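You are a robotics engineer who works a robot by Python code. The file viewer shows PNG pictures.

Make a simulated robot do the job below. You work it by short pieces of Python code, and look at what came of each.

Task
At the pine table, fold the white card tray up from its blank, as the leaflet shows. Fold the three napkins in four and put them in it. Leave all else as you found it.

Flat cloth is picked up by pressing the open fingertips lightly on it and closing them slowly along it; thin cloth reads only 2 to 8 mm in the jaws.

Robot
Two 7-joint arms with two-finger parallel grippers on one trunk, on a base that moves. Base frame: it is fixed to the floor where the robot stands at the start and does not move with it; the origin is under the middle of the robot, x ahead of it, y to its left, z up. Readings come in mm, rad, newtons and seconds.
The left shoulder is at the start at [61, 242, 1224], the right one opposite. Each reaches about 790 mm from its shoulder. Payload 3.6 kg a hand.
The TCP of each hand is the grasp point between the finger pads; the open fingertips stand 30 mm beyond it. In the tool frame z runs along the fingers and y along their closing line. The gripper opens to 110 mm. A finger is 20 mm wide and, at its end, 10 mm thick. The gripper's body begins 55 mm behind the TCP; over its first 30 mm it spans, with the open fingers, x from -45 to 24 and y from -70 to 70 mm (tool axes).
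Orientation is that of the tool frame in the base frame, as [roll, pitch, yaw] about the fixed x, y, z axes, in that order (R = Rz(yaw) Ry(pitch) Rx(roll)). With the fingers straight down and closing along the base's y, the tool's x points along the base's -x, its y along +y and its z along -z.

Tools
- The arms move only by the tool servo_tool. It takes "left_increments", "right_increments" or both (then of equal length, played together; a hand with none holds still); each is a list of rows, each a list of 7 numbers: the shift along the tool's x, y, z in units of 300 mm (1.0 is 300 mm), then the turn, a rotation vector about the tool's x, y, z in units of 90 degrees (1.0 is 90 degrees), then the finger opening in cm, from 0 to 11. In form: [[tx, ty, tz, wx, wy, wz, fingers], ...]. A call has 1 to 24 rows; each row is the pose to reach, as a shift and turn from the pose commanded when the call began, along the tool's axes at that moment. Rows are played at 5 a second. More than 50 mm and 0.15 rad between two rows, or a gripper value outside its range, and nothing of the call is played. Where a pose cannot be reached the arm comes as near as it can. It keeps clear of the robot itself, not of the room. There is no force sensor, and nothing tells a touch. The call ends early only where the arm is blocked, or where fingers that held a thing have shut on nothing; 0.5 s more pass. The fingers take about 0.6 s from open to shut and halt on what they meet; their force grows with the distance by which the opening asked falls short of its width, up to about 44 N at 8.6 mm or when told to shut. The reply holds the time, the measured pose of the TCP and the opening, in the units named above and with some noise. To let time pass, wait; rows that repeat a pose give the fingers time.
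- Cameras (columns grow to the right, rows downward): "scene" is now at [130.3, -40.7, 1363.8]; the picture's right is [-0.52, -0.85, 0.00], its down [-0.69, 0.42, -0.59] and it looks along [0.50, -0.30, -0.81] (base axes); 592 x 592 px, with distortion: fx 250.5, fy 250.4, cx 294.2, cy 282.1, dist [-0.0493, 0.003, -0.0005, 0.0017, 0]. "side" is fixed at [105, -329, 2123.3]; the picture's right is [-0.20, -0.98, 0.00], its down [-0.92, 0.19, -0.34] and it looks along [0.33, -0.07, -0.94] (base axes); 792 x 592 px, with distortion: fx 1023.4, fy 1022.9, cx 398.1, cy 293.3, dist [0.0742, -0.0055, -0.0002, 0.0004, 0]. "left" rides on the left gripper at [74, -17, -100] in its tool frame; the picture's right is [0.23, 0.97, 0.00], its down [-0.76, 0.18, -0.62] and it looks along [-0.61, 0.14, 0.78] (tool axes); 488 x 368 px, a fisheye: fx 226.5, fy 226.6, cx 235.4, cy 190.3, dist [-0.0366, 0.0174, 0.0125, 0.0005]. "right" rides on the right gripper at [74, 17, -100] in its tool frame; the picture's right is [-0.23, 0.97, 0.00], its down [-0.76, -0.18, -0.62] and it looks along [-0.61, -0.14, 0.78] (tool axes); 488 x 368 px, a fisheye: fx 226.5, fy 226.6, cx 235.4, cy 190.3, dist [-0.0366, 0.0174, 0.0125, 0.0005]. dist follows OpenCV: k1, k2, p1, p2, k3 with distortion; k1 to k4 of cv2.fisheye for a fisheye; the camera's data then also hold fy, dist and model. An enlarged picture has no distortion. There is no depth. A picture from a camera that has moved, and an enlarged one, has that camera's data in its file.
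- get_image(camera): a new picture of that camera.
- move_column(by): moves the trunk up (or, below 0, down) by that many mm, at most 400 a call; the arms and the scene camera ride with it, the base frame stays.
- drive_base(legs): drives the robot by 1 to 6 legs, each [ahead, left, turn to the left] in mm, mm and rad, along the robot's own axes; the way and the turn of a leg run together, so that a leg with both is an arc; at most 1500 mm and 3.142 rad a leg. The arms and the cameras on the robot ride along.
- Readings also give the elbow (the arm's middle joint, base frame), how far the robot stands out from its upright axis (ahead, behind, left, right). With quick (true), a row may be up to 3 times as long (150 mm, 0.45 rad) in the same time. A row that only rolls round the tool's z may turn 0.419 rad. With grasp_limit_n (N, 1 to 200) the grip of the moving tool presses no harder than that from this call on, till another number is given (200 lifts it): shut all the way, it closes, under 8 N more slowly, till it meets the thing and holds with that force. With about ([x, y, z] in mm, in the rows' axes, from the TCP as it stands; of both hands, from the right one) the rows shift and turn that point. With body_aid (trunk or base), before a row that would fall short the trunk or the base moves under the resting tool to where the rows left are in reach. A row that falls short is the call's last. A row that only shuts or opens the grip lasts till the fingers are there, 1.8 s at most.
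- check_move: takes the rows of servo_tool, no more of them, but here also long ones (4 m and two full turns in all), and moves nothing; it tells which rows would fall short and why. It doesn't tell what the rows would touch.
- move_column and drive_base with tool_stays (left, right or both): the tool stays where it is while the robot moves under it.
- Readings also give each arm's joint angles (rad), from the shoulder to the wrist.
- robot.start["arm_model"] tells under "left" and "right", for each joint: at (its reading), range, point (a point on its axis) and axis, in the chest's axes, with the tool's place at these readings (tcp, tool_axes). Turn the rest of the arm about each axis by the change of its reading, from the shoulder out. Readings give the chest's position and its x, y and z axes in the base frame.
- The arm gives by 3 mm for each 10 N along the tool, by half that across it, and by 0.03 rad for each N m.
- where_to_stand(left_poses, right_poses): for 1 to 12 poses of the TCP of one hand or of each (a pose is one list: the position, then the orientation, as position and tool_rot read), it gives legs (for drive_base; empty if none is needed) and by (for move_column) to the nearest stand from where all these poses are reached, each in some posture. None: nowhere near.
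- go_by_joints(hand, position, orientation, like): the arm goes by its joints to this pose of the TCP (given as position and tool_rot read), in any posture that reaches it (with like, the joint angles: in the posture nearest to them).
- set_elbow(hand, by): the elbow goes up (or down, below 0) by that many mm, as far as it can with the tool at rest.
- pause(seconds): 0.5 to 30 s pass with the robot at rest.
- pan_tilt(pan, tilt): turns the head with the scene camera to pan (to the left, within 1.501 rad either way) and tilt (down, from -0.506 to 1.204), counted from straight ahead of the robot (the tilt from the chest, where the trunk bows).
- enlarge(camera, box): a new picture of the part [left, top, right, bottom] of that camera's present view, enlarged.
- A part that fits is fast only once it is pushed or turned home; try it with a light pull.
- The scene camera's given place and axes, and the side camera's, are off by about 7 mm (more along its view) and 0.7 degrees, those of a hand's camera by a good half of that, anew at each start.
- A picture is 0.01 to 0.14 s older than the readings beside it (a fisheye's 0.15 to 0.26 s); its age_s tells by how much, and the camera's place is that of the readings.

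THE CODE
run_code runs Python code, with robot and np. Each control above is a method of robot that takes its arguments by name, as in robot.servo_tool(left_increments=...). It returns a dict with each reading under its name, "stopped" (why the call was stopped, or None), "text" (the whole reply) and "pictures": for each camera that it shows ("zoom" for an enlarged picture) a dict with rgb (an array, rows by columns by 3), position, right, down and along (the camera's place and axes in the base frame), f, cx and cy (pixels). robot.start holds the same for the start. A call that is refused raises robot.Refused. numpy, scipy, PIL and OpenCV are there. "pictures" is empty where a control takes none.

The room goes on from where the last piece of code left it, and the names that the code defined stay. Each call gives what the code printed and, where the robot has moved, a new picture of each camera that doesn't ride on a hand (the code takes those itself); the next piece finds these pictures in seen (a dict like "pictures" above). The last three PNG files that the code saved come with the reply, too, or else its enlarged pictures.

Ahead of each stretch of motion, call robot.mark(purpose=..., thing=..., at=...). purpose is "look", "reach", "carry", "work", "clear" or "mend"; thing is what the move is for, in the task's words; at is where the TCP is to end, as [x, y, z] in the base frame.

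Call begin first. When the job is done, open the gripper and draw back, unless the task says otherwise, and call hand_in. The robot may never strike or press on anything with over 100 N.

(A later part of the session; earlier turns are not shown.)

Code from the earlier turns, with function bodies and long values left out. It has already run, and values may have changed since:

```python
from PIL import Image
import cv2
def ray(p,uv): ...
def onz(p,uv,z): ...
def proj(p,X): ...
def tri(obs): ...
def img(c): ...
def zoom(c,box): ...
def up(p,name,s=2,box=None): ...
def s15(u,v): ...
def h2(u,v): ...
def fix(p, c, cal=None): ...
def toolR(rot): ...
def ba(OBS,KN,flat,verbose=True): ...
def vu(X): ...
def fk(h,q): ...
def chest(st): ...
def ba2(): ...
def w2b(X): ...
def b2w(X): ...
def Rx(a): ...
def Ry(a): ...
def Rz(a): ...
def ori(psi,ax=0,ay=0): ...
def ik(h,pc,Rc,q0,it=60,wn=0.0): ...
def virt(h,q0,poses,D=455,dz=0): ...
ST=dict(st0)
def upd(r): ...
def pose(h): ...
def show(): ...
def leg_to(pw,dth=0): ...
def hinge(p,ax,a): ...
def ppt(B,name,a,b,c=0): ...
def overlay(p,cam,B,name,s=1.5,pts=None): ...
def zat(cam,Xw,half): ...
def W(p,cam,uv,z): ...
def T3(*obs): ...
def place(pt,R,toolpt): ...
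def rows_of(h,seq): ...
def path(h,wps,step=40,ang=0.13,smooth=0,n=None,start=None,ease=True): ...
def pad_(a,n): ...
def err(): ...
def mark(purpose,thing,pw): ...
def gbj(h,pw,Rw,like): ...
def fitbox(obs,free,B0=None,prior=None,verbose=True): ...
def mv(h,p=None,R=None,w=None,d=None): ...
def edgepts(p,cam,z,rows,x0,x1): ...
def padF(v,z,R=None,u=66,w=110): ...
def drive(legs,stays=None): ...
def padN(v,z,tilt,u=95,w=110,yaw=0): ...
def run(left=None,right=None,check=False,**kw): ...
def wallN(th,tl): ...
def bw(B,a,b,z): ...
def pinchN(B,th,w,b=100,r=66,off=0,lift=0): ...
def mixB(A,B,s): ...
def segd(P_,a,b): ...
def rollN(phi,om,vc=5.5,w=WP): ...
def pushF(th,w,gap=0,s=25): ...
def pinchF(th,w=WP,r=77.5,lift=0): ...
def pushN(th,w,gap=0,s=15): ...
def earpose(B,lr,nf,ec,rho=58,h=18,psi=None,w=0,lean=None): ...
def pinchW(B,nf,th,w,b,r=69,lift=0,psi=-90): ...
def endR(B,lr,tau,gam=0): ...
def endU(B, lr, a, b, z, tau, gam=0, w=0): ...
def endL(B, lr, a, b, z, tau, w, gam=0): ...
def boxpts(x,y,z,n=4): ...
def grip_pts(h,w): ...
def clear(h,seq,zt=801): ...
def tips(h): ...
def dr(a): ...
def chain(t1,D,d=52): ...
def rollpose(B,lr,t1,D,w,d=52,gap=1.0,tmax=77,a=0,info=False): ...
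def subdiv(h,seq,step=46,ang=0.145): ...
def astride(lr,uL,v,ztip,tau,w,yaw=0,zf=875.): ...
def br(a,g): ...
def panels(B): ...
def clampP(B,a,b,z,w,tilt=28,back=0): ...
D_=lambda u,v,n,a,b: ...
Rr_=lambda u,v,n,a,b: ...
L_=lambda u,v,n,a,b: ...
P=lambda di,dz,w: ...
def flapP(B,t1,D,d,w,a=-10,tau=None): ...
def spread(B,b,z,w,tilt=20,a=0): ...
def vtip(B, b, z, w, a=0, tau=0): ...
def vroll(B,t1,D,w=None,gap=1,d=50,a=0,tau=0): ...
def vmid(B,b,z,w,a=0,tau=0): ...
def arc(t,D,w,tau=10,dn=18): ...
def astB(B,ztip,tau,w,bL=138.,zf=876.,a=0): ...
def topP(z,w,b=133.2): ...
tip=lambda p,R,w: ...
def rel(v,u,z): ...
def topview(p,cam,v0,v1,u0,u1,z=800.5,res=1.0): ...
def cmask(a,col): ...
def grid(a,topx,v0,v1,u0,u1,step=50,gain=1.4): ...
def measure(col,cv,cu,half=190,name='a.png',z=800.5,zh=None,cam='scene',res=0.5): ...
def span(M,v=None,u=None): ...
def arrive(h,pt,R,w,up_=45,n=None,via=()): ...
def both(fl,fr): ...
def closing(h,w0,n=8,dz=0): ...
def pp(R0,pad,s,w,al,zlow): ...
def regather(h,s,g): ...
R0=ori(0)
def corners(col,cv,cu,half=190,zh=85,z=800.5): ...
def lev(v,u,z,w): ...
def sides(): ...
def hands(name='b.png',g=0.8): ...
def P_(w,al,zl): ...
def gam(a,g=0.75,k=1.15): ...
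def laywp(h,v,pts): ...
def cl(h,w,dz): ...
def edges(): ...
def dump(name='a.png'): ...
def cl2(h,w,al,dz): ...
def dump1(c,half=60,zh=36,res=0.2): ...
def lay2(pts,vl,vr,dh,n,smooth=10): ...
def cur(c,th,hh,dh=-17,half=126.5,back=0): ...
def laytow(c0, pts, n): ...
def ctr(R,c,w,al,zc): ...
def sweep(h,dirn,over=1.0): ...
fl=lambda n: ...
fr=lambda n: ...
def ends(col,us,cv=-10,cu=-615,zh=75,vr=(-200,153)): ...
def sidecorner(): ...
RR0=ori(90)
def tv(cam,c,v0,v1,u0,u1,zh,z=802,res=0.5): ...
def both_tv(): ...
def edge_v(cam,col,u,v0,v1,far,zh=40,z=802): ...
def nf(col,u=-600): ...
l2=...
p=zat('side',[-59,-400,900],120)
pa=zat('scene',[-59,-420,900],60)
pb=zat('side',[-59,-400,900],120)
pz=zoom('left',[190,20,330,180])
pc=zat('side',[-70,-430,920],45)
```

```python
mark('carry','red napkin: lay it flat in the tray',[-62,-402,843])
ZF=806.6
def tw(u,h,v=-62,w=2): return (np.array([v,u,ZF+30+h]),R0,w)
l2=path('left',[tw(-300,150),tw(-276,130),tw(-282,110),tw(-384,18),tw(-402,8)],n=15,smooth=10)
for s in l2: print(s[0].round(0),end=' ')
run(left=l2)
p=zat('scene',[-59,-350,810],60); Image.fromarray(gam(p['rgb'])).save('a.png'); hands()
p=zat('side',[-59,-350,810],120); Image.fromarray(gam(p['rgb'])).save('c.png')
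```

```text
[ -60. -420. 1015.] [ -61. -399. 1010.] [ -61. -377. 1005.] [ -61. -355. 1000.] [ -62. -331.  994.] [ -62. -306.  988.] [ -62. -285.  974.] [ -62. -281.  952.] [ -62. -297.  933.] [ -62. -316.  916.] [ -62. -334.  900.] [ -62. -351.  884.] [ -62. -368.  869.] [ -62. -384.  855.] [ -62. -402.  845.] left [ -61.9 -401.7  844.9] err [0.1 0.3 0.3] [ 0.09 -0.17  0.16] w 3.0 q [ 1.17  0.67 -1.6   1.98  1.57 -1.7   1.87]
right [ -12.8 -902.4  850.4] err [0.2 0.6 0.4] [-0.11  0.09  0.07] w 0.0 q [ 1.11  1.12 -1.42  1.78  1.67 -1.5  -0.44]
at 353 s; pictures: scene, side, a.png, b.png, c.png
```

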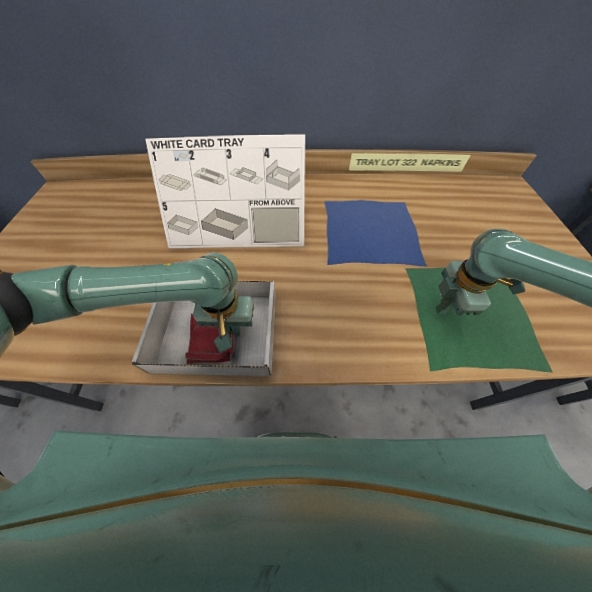

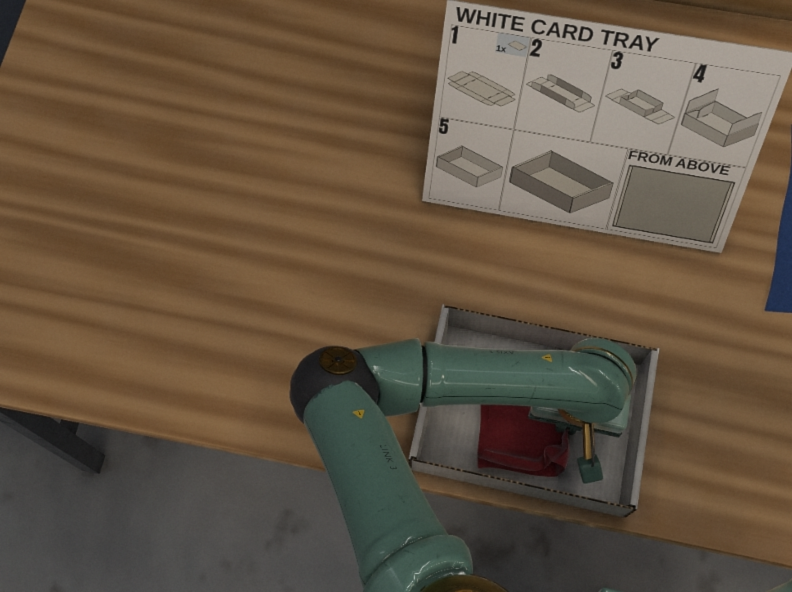

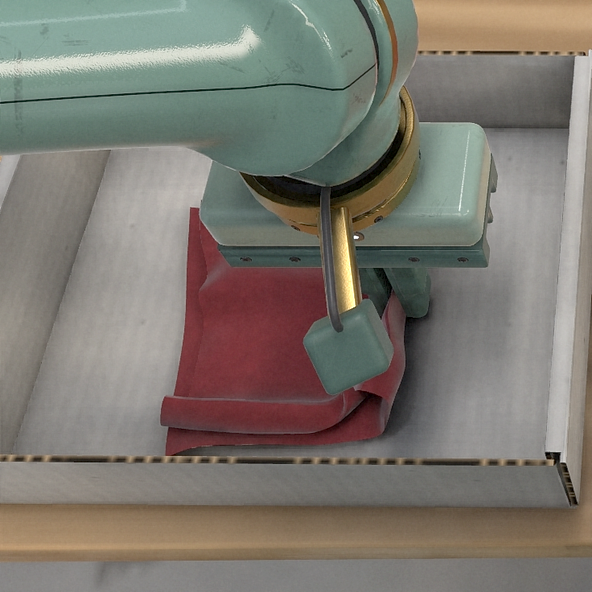

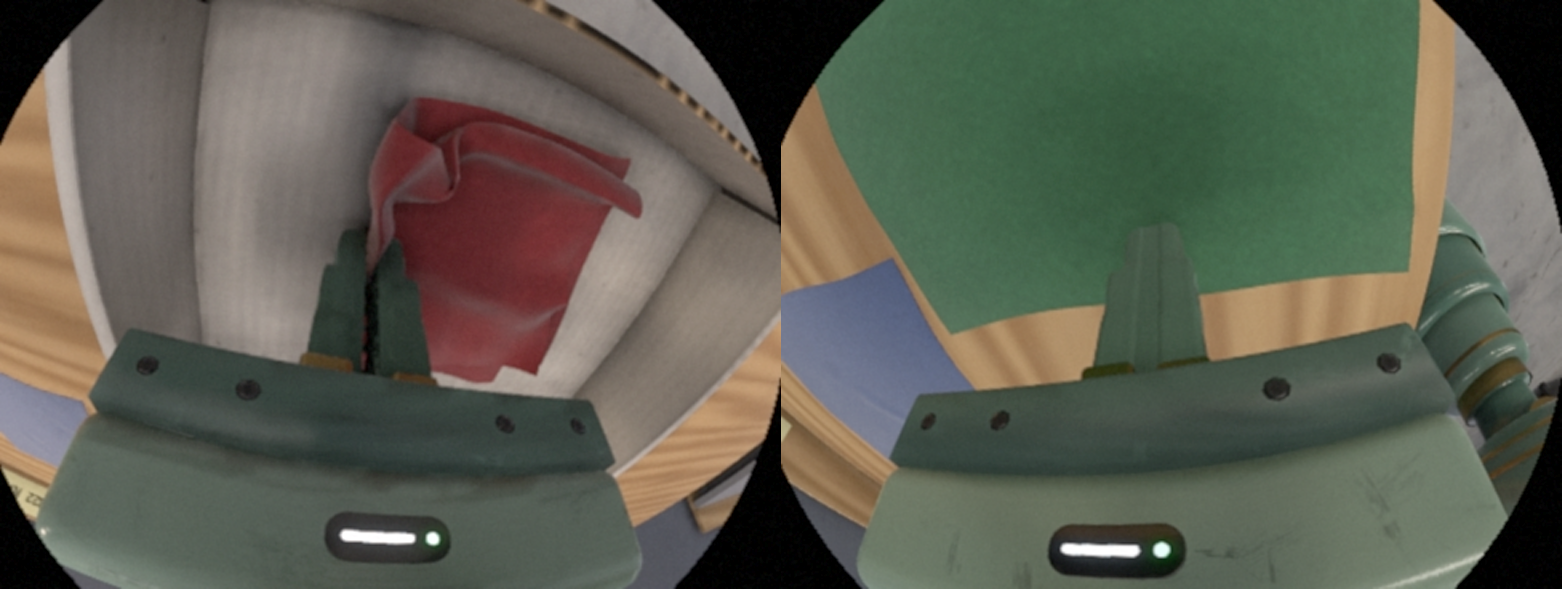

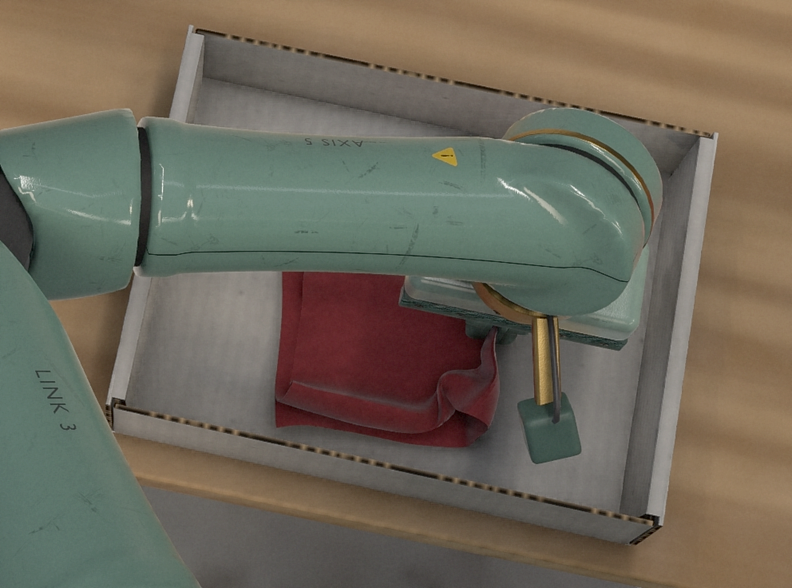

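```python
mark('work','red napkin: let go and smooth the second fold flat',[-62,-434,840])
l2=[tw(-402-a,h,w=14) for a,h in[(6,9),(14,16),(23,13),(30,8),(33,3)]]+[tw(-430,22,w=14),tw(-410,45,v=-66,w=14)]
run(left=l2)
p=zat('scene',[-59,-350,810],60); Image.fromarray(gam(p['rgb'])).save('a.png'); hands()
p=zat('side',[-59,-350,810],120); Image.fromarray(gam(p['rgb'])).save('c.png')
```

```text
left [ -66.  -409.8  881.2] err [-0.   0.2 -0.4] [-0.03 -0.29  0.05] w 14.2 q [ 1.26  0.67 -1.6   2.05  1.67 -1.77  1.96]
right [ -12.8 -902.6  850.2] err [0.2 0.4 0.2] [-0.11  0.09 -0.05] w 0.0 q [ 1.1   1.12 -1.42  1.78  1.67 -1.5  -0.44]
at 355 s; pictures: scene, side, a.png, b.png, c.png
```

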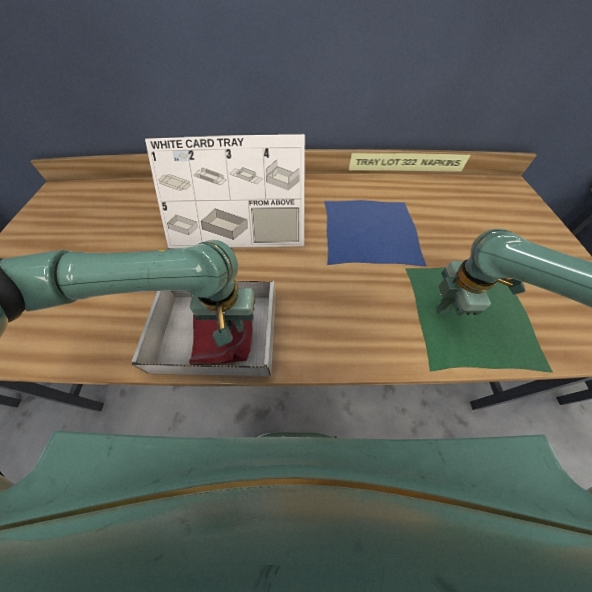

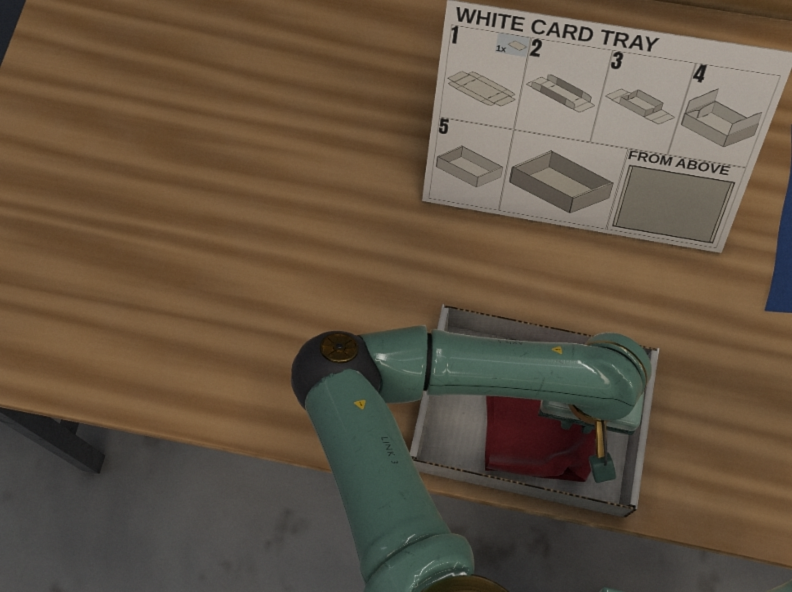

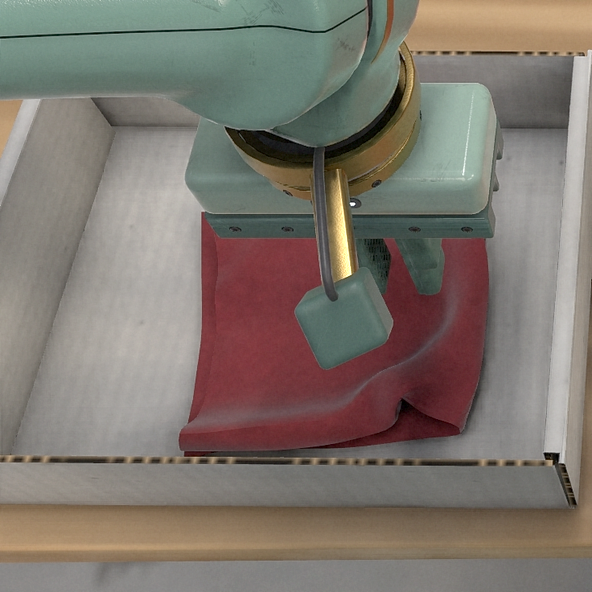

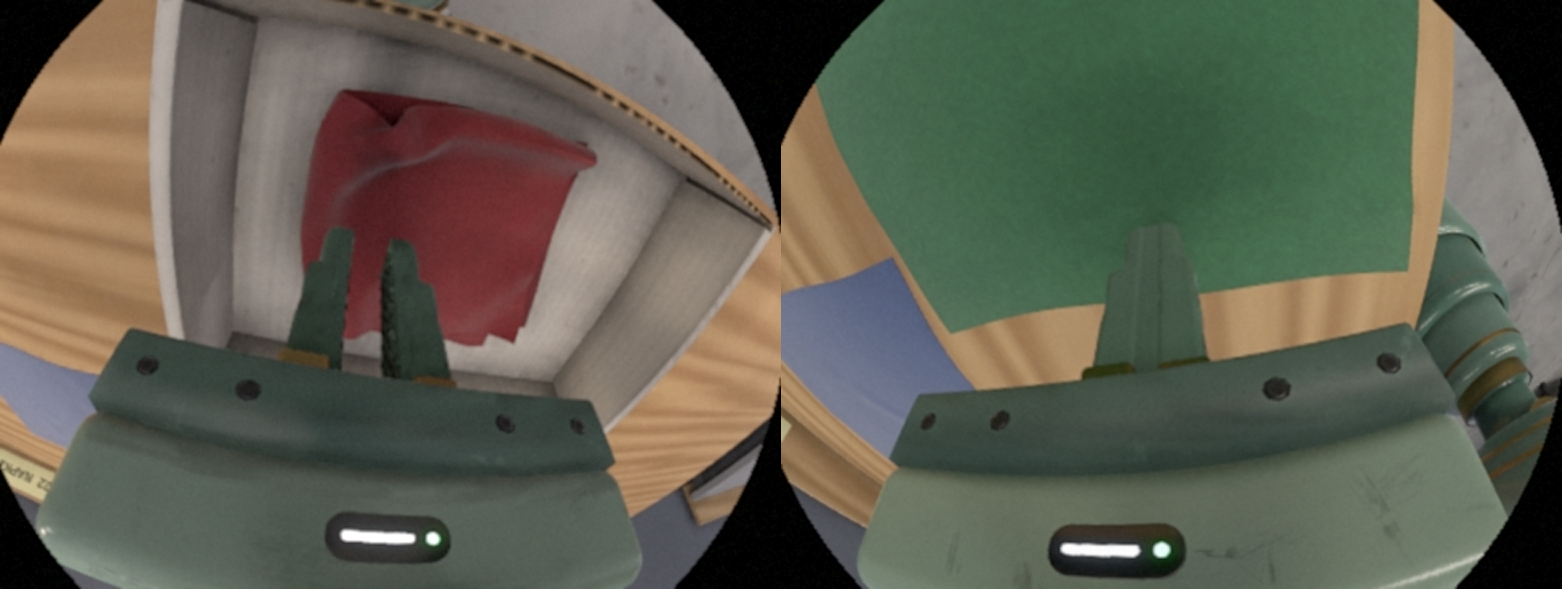

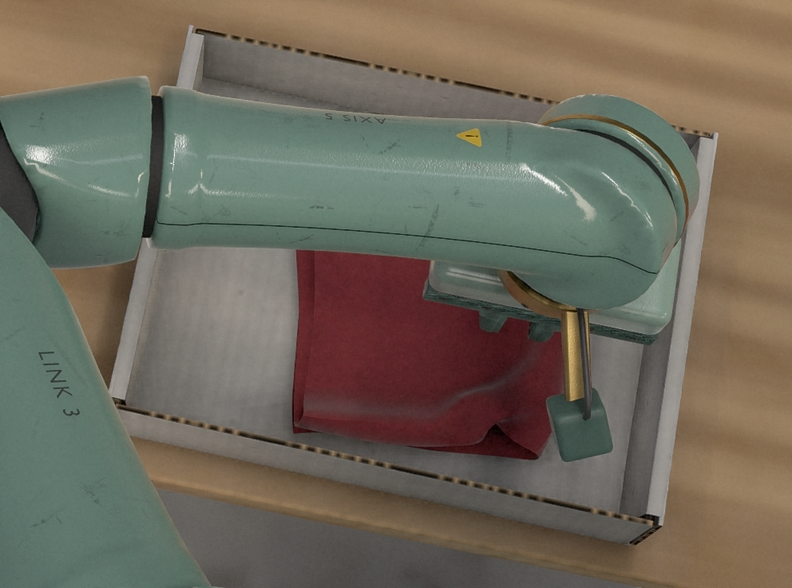

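```python
pa=zat('scene',[-59,-350,810],60); pb=zat('side',[-59,-350,810],120)
print(T3((pa,'scene',[403,400]),(pb,'side',[497,424])),T3((pa,'scene',[462,433]),(pb,'side',[538,459])),T3((pa,'scene',[180,436]),(pb,'side',[301,424])))
mark('work','red napkin: pat its folded edge flat',[-120,-372,840])
l2=[tw(-392,38,v=-78,w=50),tw(-376,27,v=-92,w=80),tw(-372,18,v=-104,w=80),tw(-372,10,v=-113,w=80),tw(-372,3,v=-118,w=80)]
run(left=l2,grasp_limit_n=20)
cg=corners('green',-10,-1000,half=190,zh=110); print({k:v.tolist() for k,v in cg.items()})
p=zat('side',[-59,-350,810],120); Image.fromarray(gam(p['rgb'])).save('c.png'); hands()
```

```text
(array([-119.2, -410.2,  828.4]), [0.6, 0.6]) (array([-129.2, -435.7,  811.8]), [0.7, 0.7]) (array([-137.9, -311.8,  829. ]), [2.9, 2.9])
left [-117.7 -371.5  840.1] err [0.3 0.5 0.5] [-0.09 -0.23  0.16] w 80.5 q [ 1.11  0.82 -1.65  2.18  1.46 -1.68  1.95]
right [ -12.8 -902.5  850.4] err [0.2 0.5 0.4] [-0.11  0.09 -0.05] w 0.0 q [ 1.11  1.12 -1.42  1.78  1.67 -1.5  -0.44]
{'NL': [-150.0, -845.5], 'NR': [-159.5, -1132.5], 'FL': [139.0, -862.5], 'FR': [76.0, -1142.0]}
at 357 s; pictures: scene, side, c.png, b.png
```

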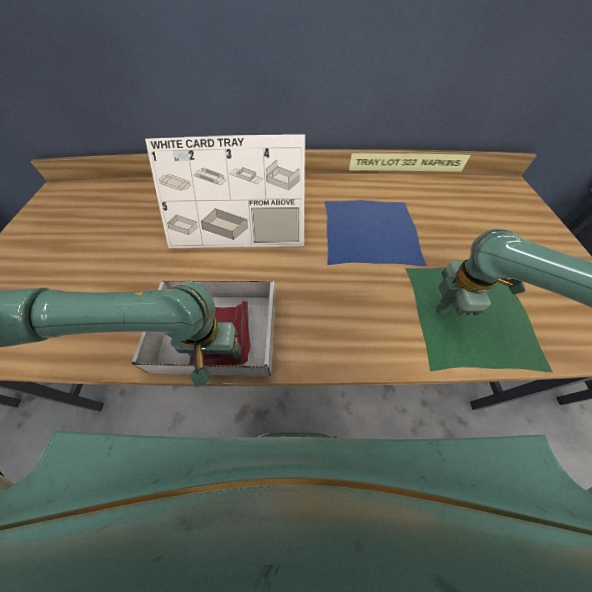

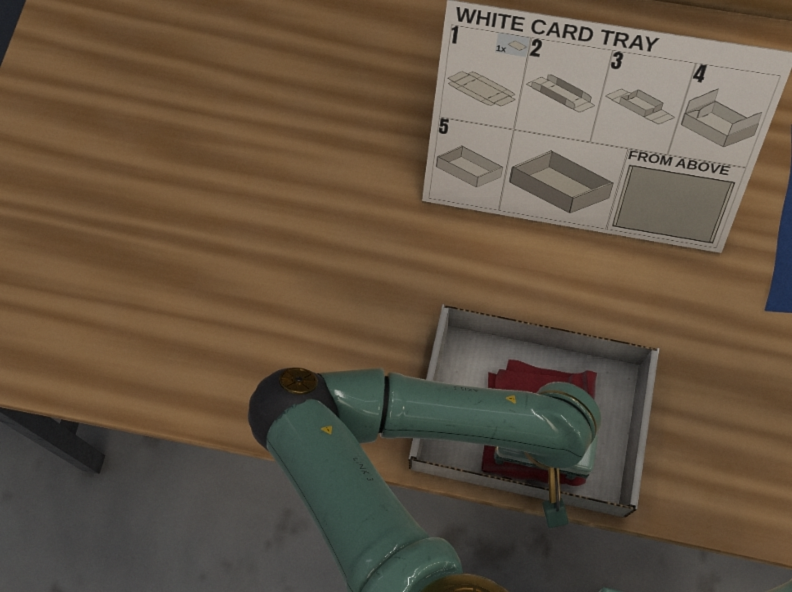

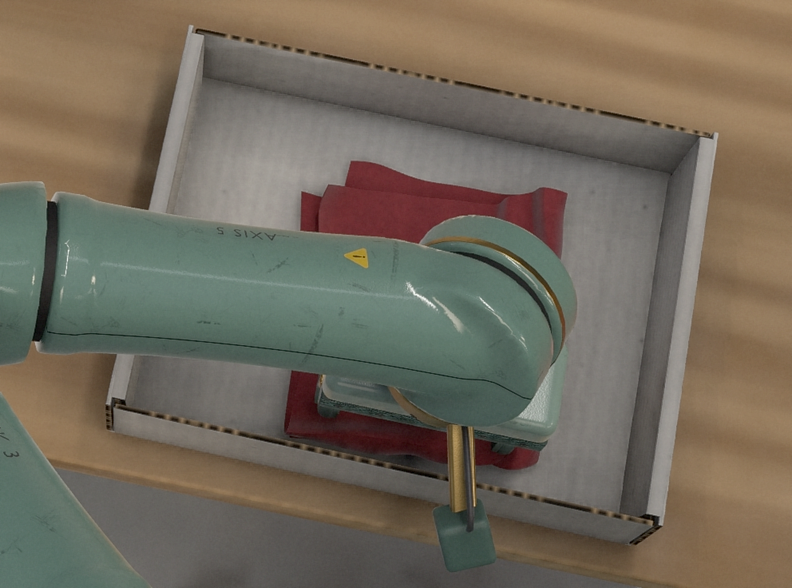

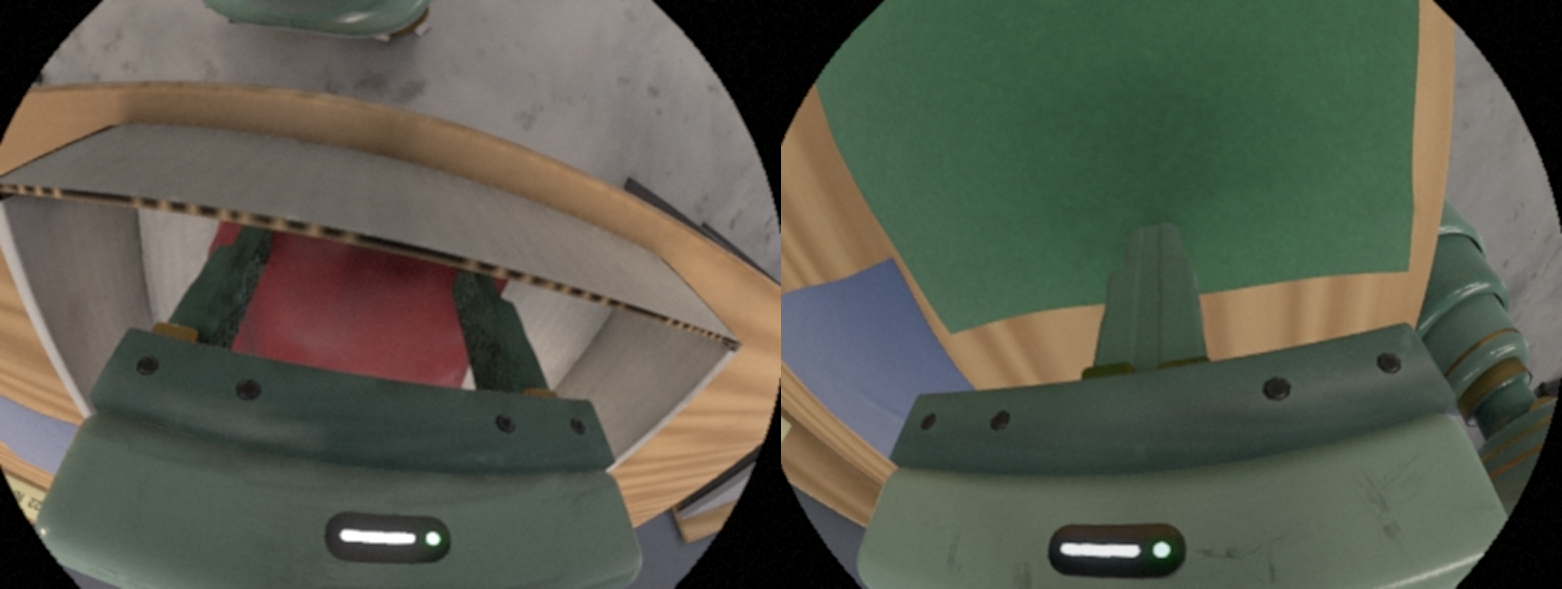

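```python
mark('carry','green napkin: slide it to the clear place beside the tray',[-13,-570,828])
r2=[(np.array([-13,-903,z_]),RR0,0) for z_ in(834,826)]
r2+=path('right',[(np.array([-13,-572,827.0]),RR0,0)],n=13,start=r2[-1])
l2=path('left',[(np.array([-118,-372,925.]),R0,70),(np.array([-135,-400,965.]),R0,46)],n=6,smooth=20)
run(left=l2,right=r2)
cg=corners('green',-10,-665); print({k:v.tolist() for k,v in cg.items()})
Image.fromarray(tv('scene',(-10,-665),-190,190,-860,-480,90)).save('a.png')
p=zat('side',[-59,-350,810],120); Image.fromarray(gam(p['rgb'])).save('c.png')
```

```text
left [-135.7 -398.9  964.8] err [-0.7  1.1 -0.2] [-0.09 -0.11  0.16] w 46.5 q [ 1.46  0.76 -1.62  2.42  1.91 -1.89  2.27]
right [ -12.4 -571.1  828.4] err [0.6 0.9 1.4] [-0.29 -0.09  0.24] w 0.0 q [ 1.18  0.26 -1.58  1.55  1.6  -1.72  0.27]
{'NL': [-150.0, -516.0], 'NR': [-160.0, -804.5], 'FL': [48.0, -541.0], 'FR': [77.0, -820.0]}
at 360 s; pictures: scene, side, a.png, c.png
```

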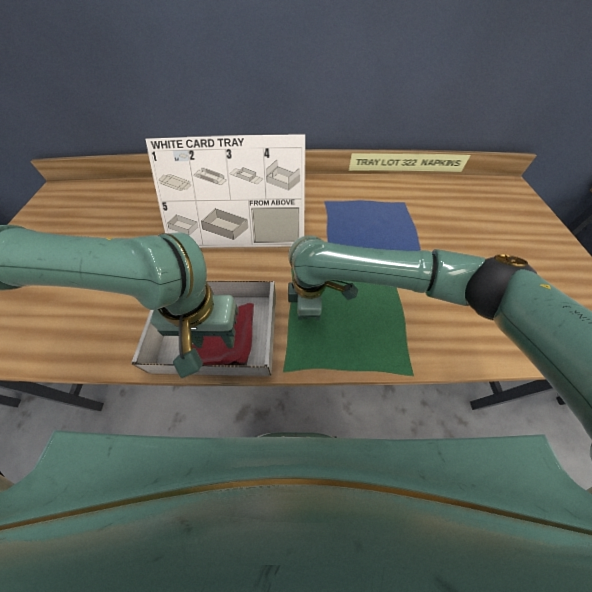

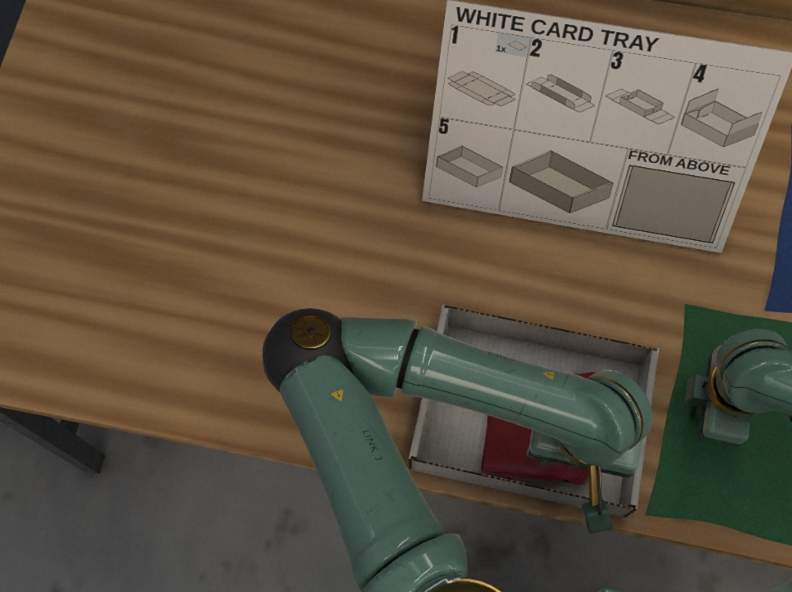

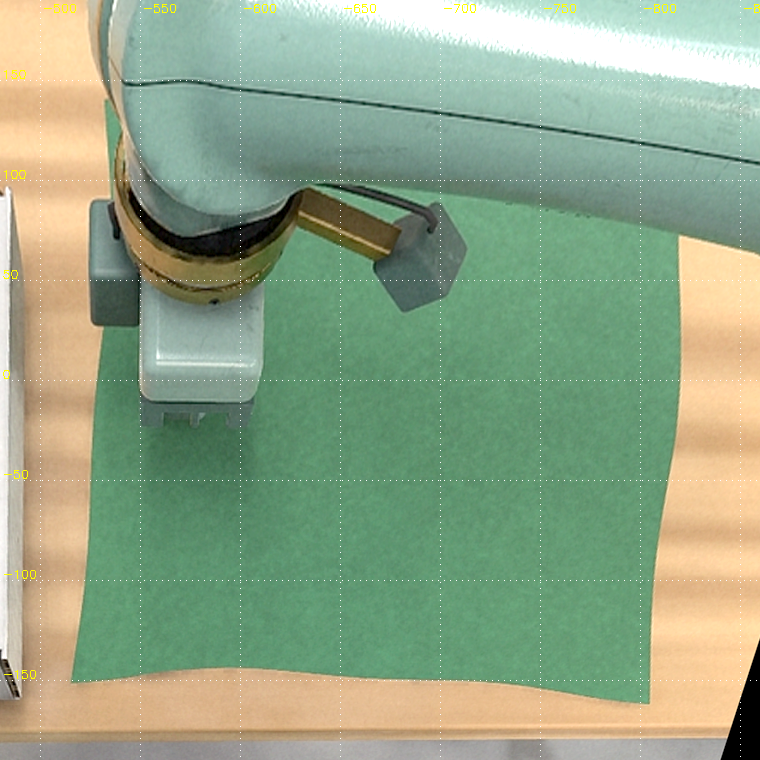

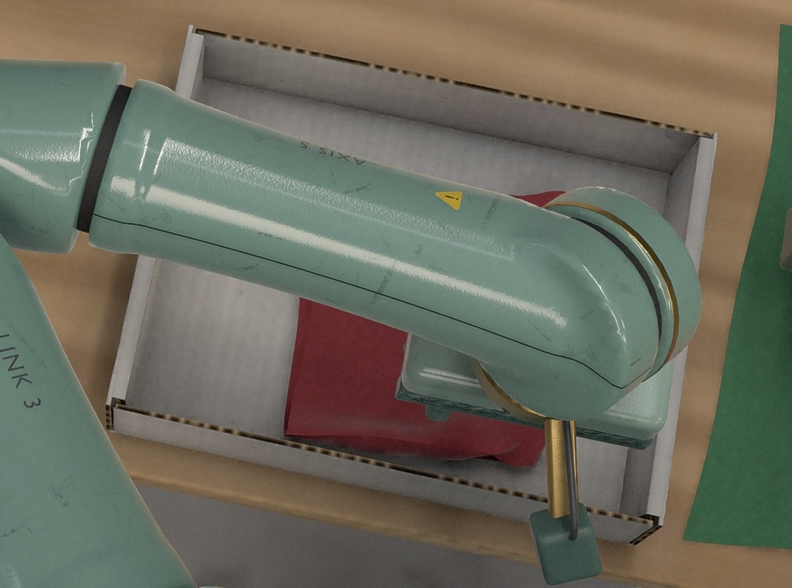

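```python
mark('reach','green napkin: the two ends of its middle line',[-10,-668,848])
RL=ori(-3); RR=ori(-3)
r2=[mv('right',d=[0,0,9])]
r2+=path('right',[(np.array([5,-580,862.]),ori(80),0),(np.array([105,-668,866.]),ori(3),46),(np.array([111,-675,846.]),RR,46)],n=12,smooth=14,start=r2[0],ang=0.14)
r2=[(p,R,w if w>=12 else 0) for p,R,w in r2]
l2=path('left',[(np.array([-140,-560,940.]),R0,46),(np.array([-130,-655,880.]),RL,46),(np.array([-129,-662,852.]),RL,46)],n=13,smooth=25)
run(left=l2,right=r2,grasp_limit_n=7.5)
cg=corners('green',-10,-665); print({k:v.tolist() for k,v in cg.items()})
Image.fromarray(tv('scene',(-10,-665),-190,190,-860,-480,90)).save('a.png'); hands()
```

```text
left [-129.3 -661.9  852.3] err [-0.3  0.1  0.3] [-0.21  0.01  0.24] w 46.5 q [ 1.2  -0.14 -1.71  1.54  1.65 -1.81  2.25]
right [ 111.6 -674.6  846.2] err [0.6 0.4 0.2] [0.1  0.22 0.07] w 45.2 q [ 1.29  0.34 -1.51  1.15  1.74 -1.62  1.37]
{'NL': [-150.5, -515.5], 'NR': [-160.0, -804.0], 'FL': [140.5, -533.0], 'FR': [128.0, -820.0]}
at 364 s; pictures: scene, side, a.png, b.png
```

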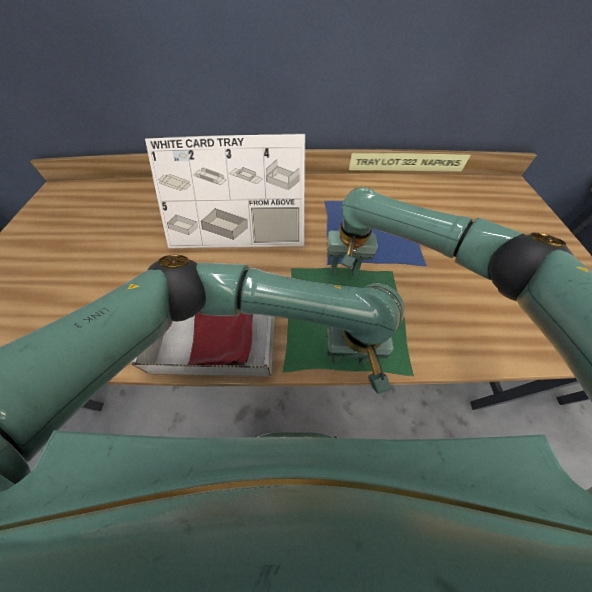

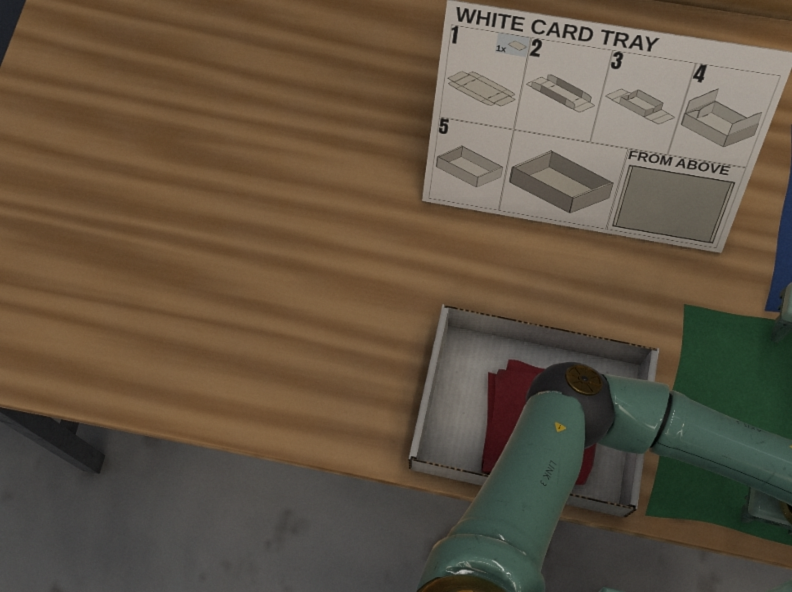

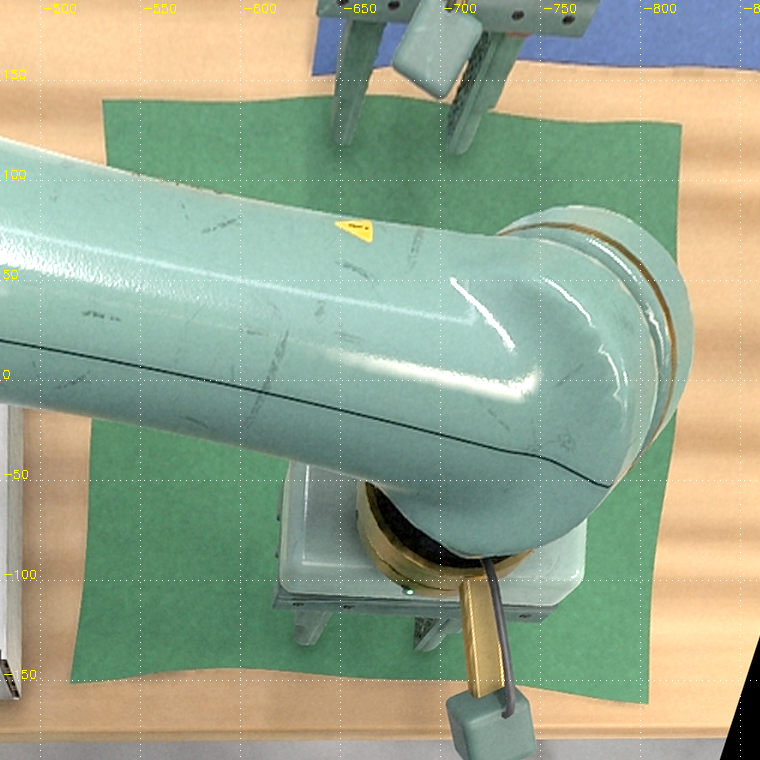

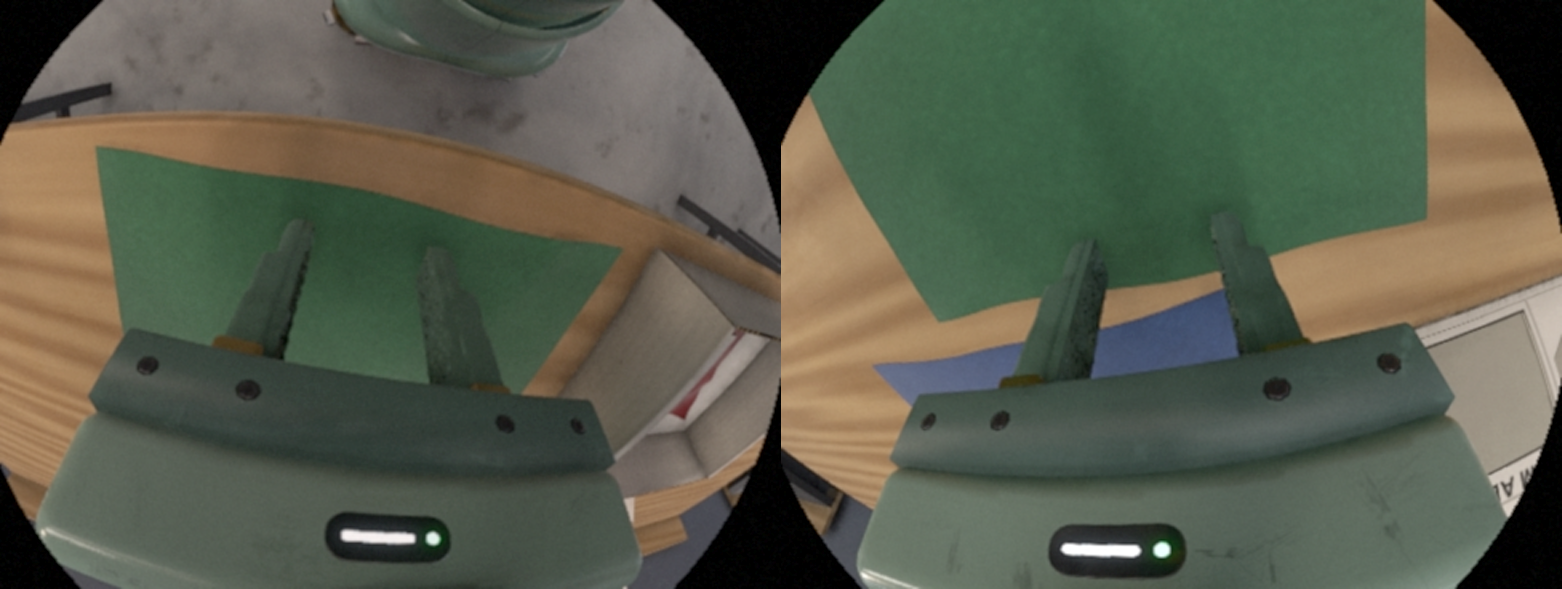

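```python
mark('work','green napkin: pinch up its middle line',[-7,-668,830])
cL=(-128,-661.9); cR=(115,-673.3)
l2=[ctr(RL,cL,46,0.15,804.4+d) for d in(7,1,-2.8)]; r2=[ctr(RR,cR,46,-1.1,799.3+d) for d in(7,1,-2.7)]
run(left=l2,right=r2,grasp_limit_n=7.5)
def cgs(col='green'): return corners(col,-10,-665)
c0=cgs()
run(left=[mv('left',w=w) for w in(41,36,31)],right=[mv('right',w=w) for w in(41,36,31)])
c1=cgs(); print({k:(c1[k]-c0[k]).tolist() for k in c0}); hands()
```

```text
left [-128.1 -662.3  834.3] err [-0.1 -0.3  2.7] [-0.24  0.01 -0.16] w 46.2 q [ 1.16 -0.14 -1.72  1.49  1.61 -1.78  2.2 ]
right [ 115.6 -671.9  828.9] err [0.5 0.8 2.3] [ 0.09 -0.    0.07] w 44.9 q [ 1.27  0.29 -1.52  1.07  1.71 -1.59  1.33]
left [-128.1 -662.2  834.2] err [-0.1 -0.3  2.6] [-0.24  0.01 -0.05] w 29.0 q [ 1.16 -0.14 -1.72  1.5   1.61 -1.78  2.2 ]
right [ 115.3 -671.5  828.9] err [0.2 1.2 2.3] [ 0.01 -0.4  -0.05] w 29.4 q [ 1.27  0.3  -1.52  1.08  1.7  -1.59  1.34]
{'NL': [-1.0, -8.5], 'NR': [-0.5, 9.0], 'FL': [-1.5, -6.5], 'FR': [1.0, 8.5]}
at 366 s; pictures: scene, side, b.png
```

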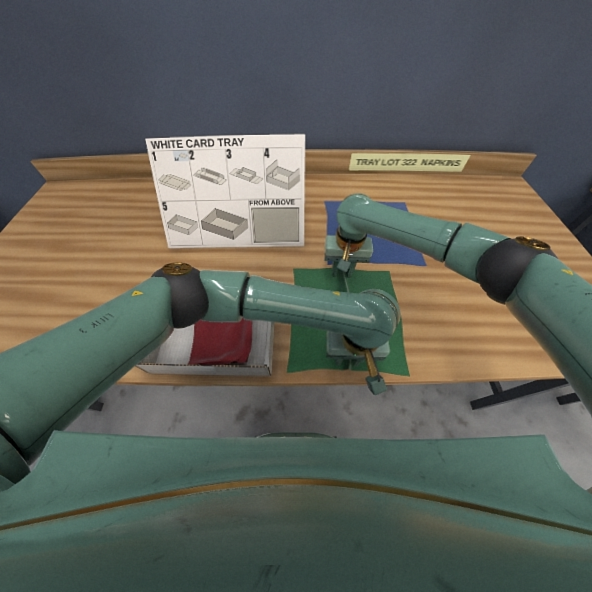

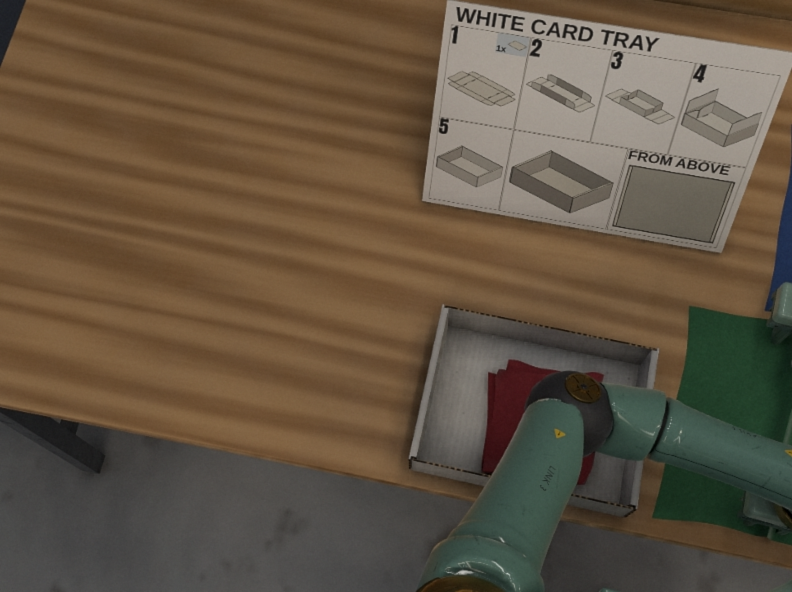

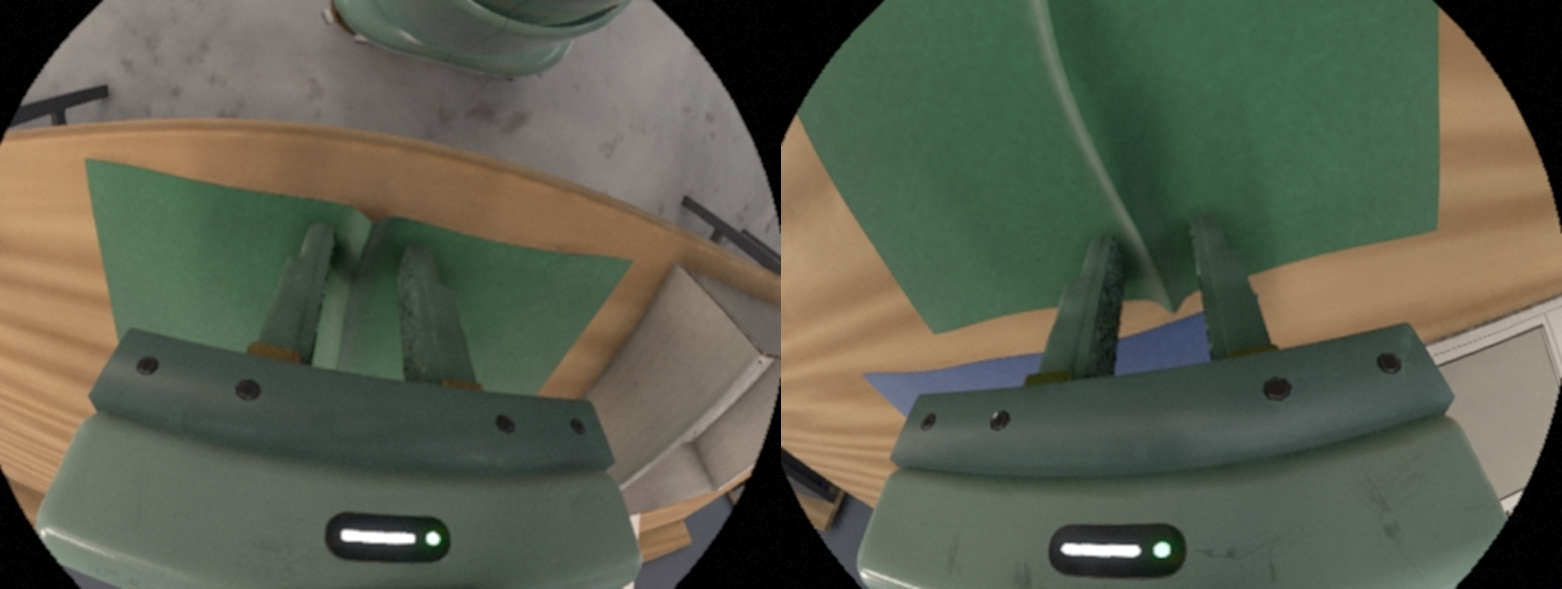

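```python
run(left=[mv('left',w=w) for w in(24,17,10,0)],right=[mv('right',w=w) for w in(24,17,10,0)],grasp_limit_n=20)
c3=cgs(); print({k:(c3[k]-c0[k]).tolist() for k in c0})
assert ST['left_gripper_width']>1.2 and ST['right_gripper_width']>1.2
mark('work','green napkin: lift by its middle line so that it hangs in half',[-10,-712,985])
sl=path('left',[(np.array([-128,-668,900.]),ori(-2),0),(np.array([-131,-714,986.]),R0,0)],n=7,smooth=25)
sr=path('right',[(np.array([115,-677,895.]),ori(-2),0),(np.array([112.5,-712,981.]),R0,0)],n=7,smooth=25)
run(left=sl,right=sr)
p=zat('scene',[-60,-712,900],80); Image.fromarray(gam(p['rgb'])).save('a.png'); hands()
```

```text
left [-128.3 -662.4  834.2] err [-0.2 -0.4  2.6] [-0.36  0.02  0.07] w 2.0 q [ 1.16 -0.14 -1.72  1.5   1.6  -1.77  2.2 ]
right [ 115.4 -671.8  828.8] err [0.4 1.  2.2] [ 0.07 -0.41  0.01] w 2.0 q [ 1.26  0.3  -1.52  1.08  1.7  -1.59  1.34]
{'NL': [0.5, -13.5], 'NR': [-0.5, 22.0], 'FL': [-0.5, -17.0], 'FR': [0.5, 19.0]}
left [-130.8 -713.5  986.6] err [0.2 0.5 0.6] [-0.03  0.11 -0.07] w 2.0 q [ 1.5  -0.31 -1.57  1.49  2.04 -1.97  2.44]
right [ 112.5 -711.   981.3] err [-0.   1.   0.3] [-0.03 -0.11 -0.07] w 2.0 q [ 1.52  0.51 -1.47  1.4   2.03 -1.9   1.49]
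at 372 s; pictures: scene, side, a.png, b.png
```

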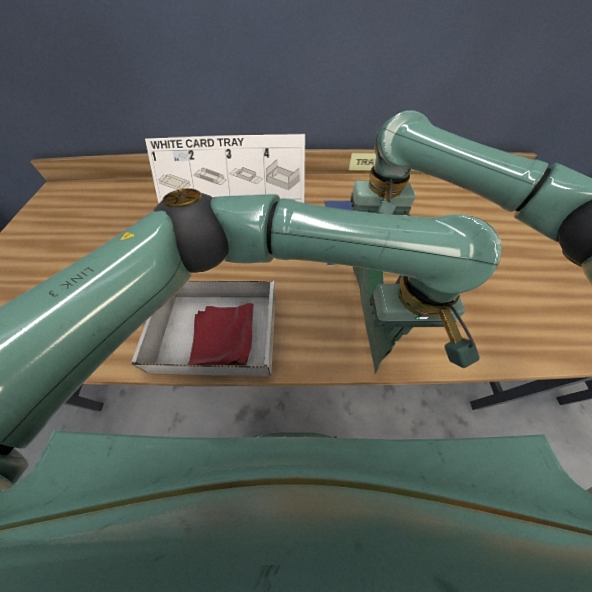

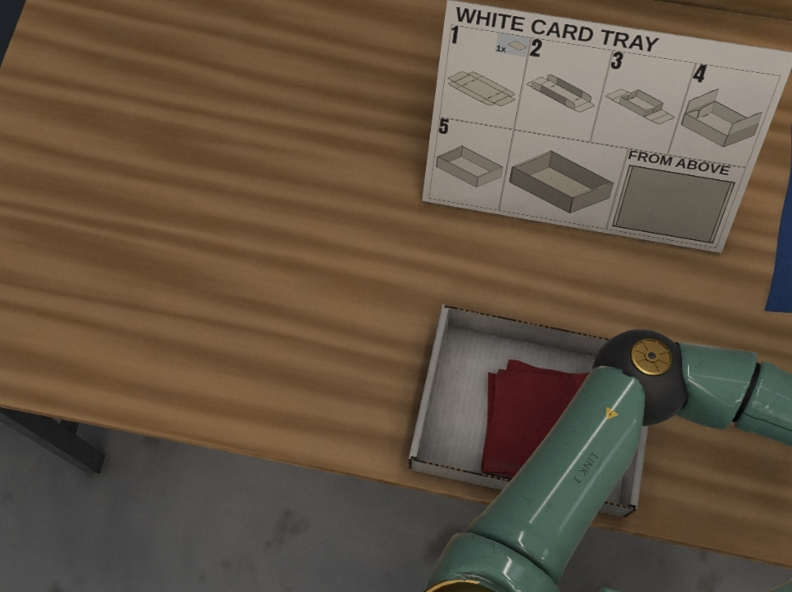

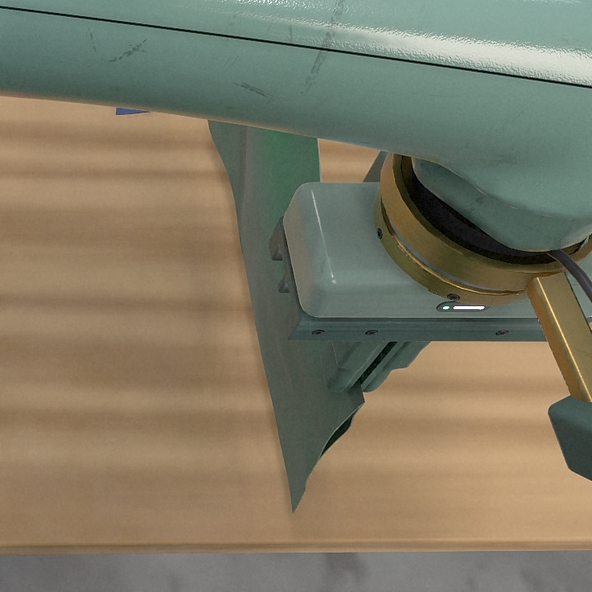

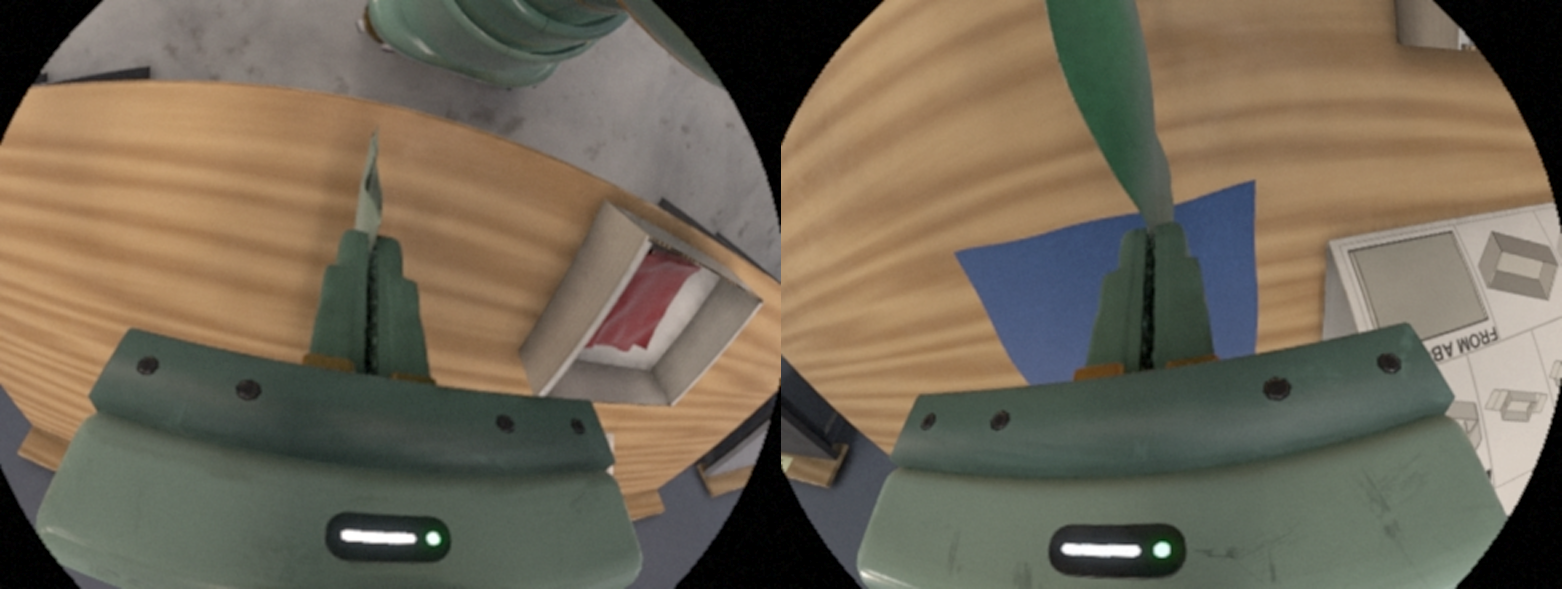

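```python
mark('work','green napkin: lay the doubled cloth down flat',[-10,-558,836])
pts=[(-713,141),(-690,120),(-580,14),(-558,5)]
sl=path('left',laywp('left',-131,pts),n=11,smooth=8); sr=path('right',[(p+[0,2,0],R,w) for p,R,w in laywp('right',112.5,pts)],n=11,smooth=8)
run(left=sl,right=sr)
Image.fromarray(tv('scene',(-10,-640),-190,190,-780,-480,90)).save('a.png'); hands()
```

```text
left [-131.1 -557.7  839.6] err [-0.1  0.3  0.2] [-0.21  0.   -0.07] w 2.0 q [ 1.19  0.19 -1.74  1.88  1.58 -1.79  2.31]
right [ 112.9 -555.6  834.4] err [0.4 0.4 0.2] [ 0.02 -0.23  0.16] w 2.0 q [ 1.28 -0.03 -1.51  0.8   1.69 -1.6   1.33]
at 375 s; pictures: scene, side, a.png, b.png
```

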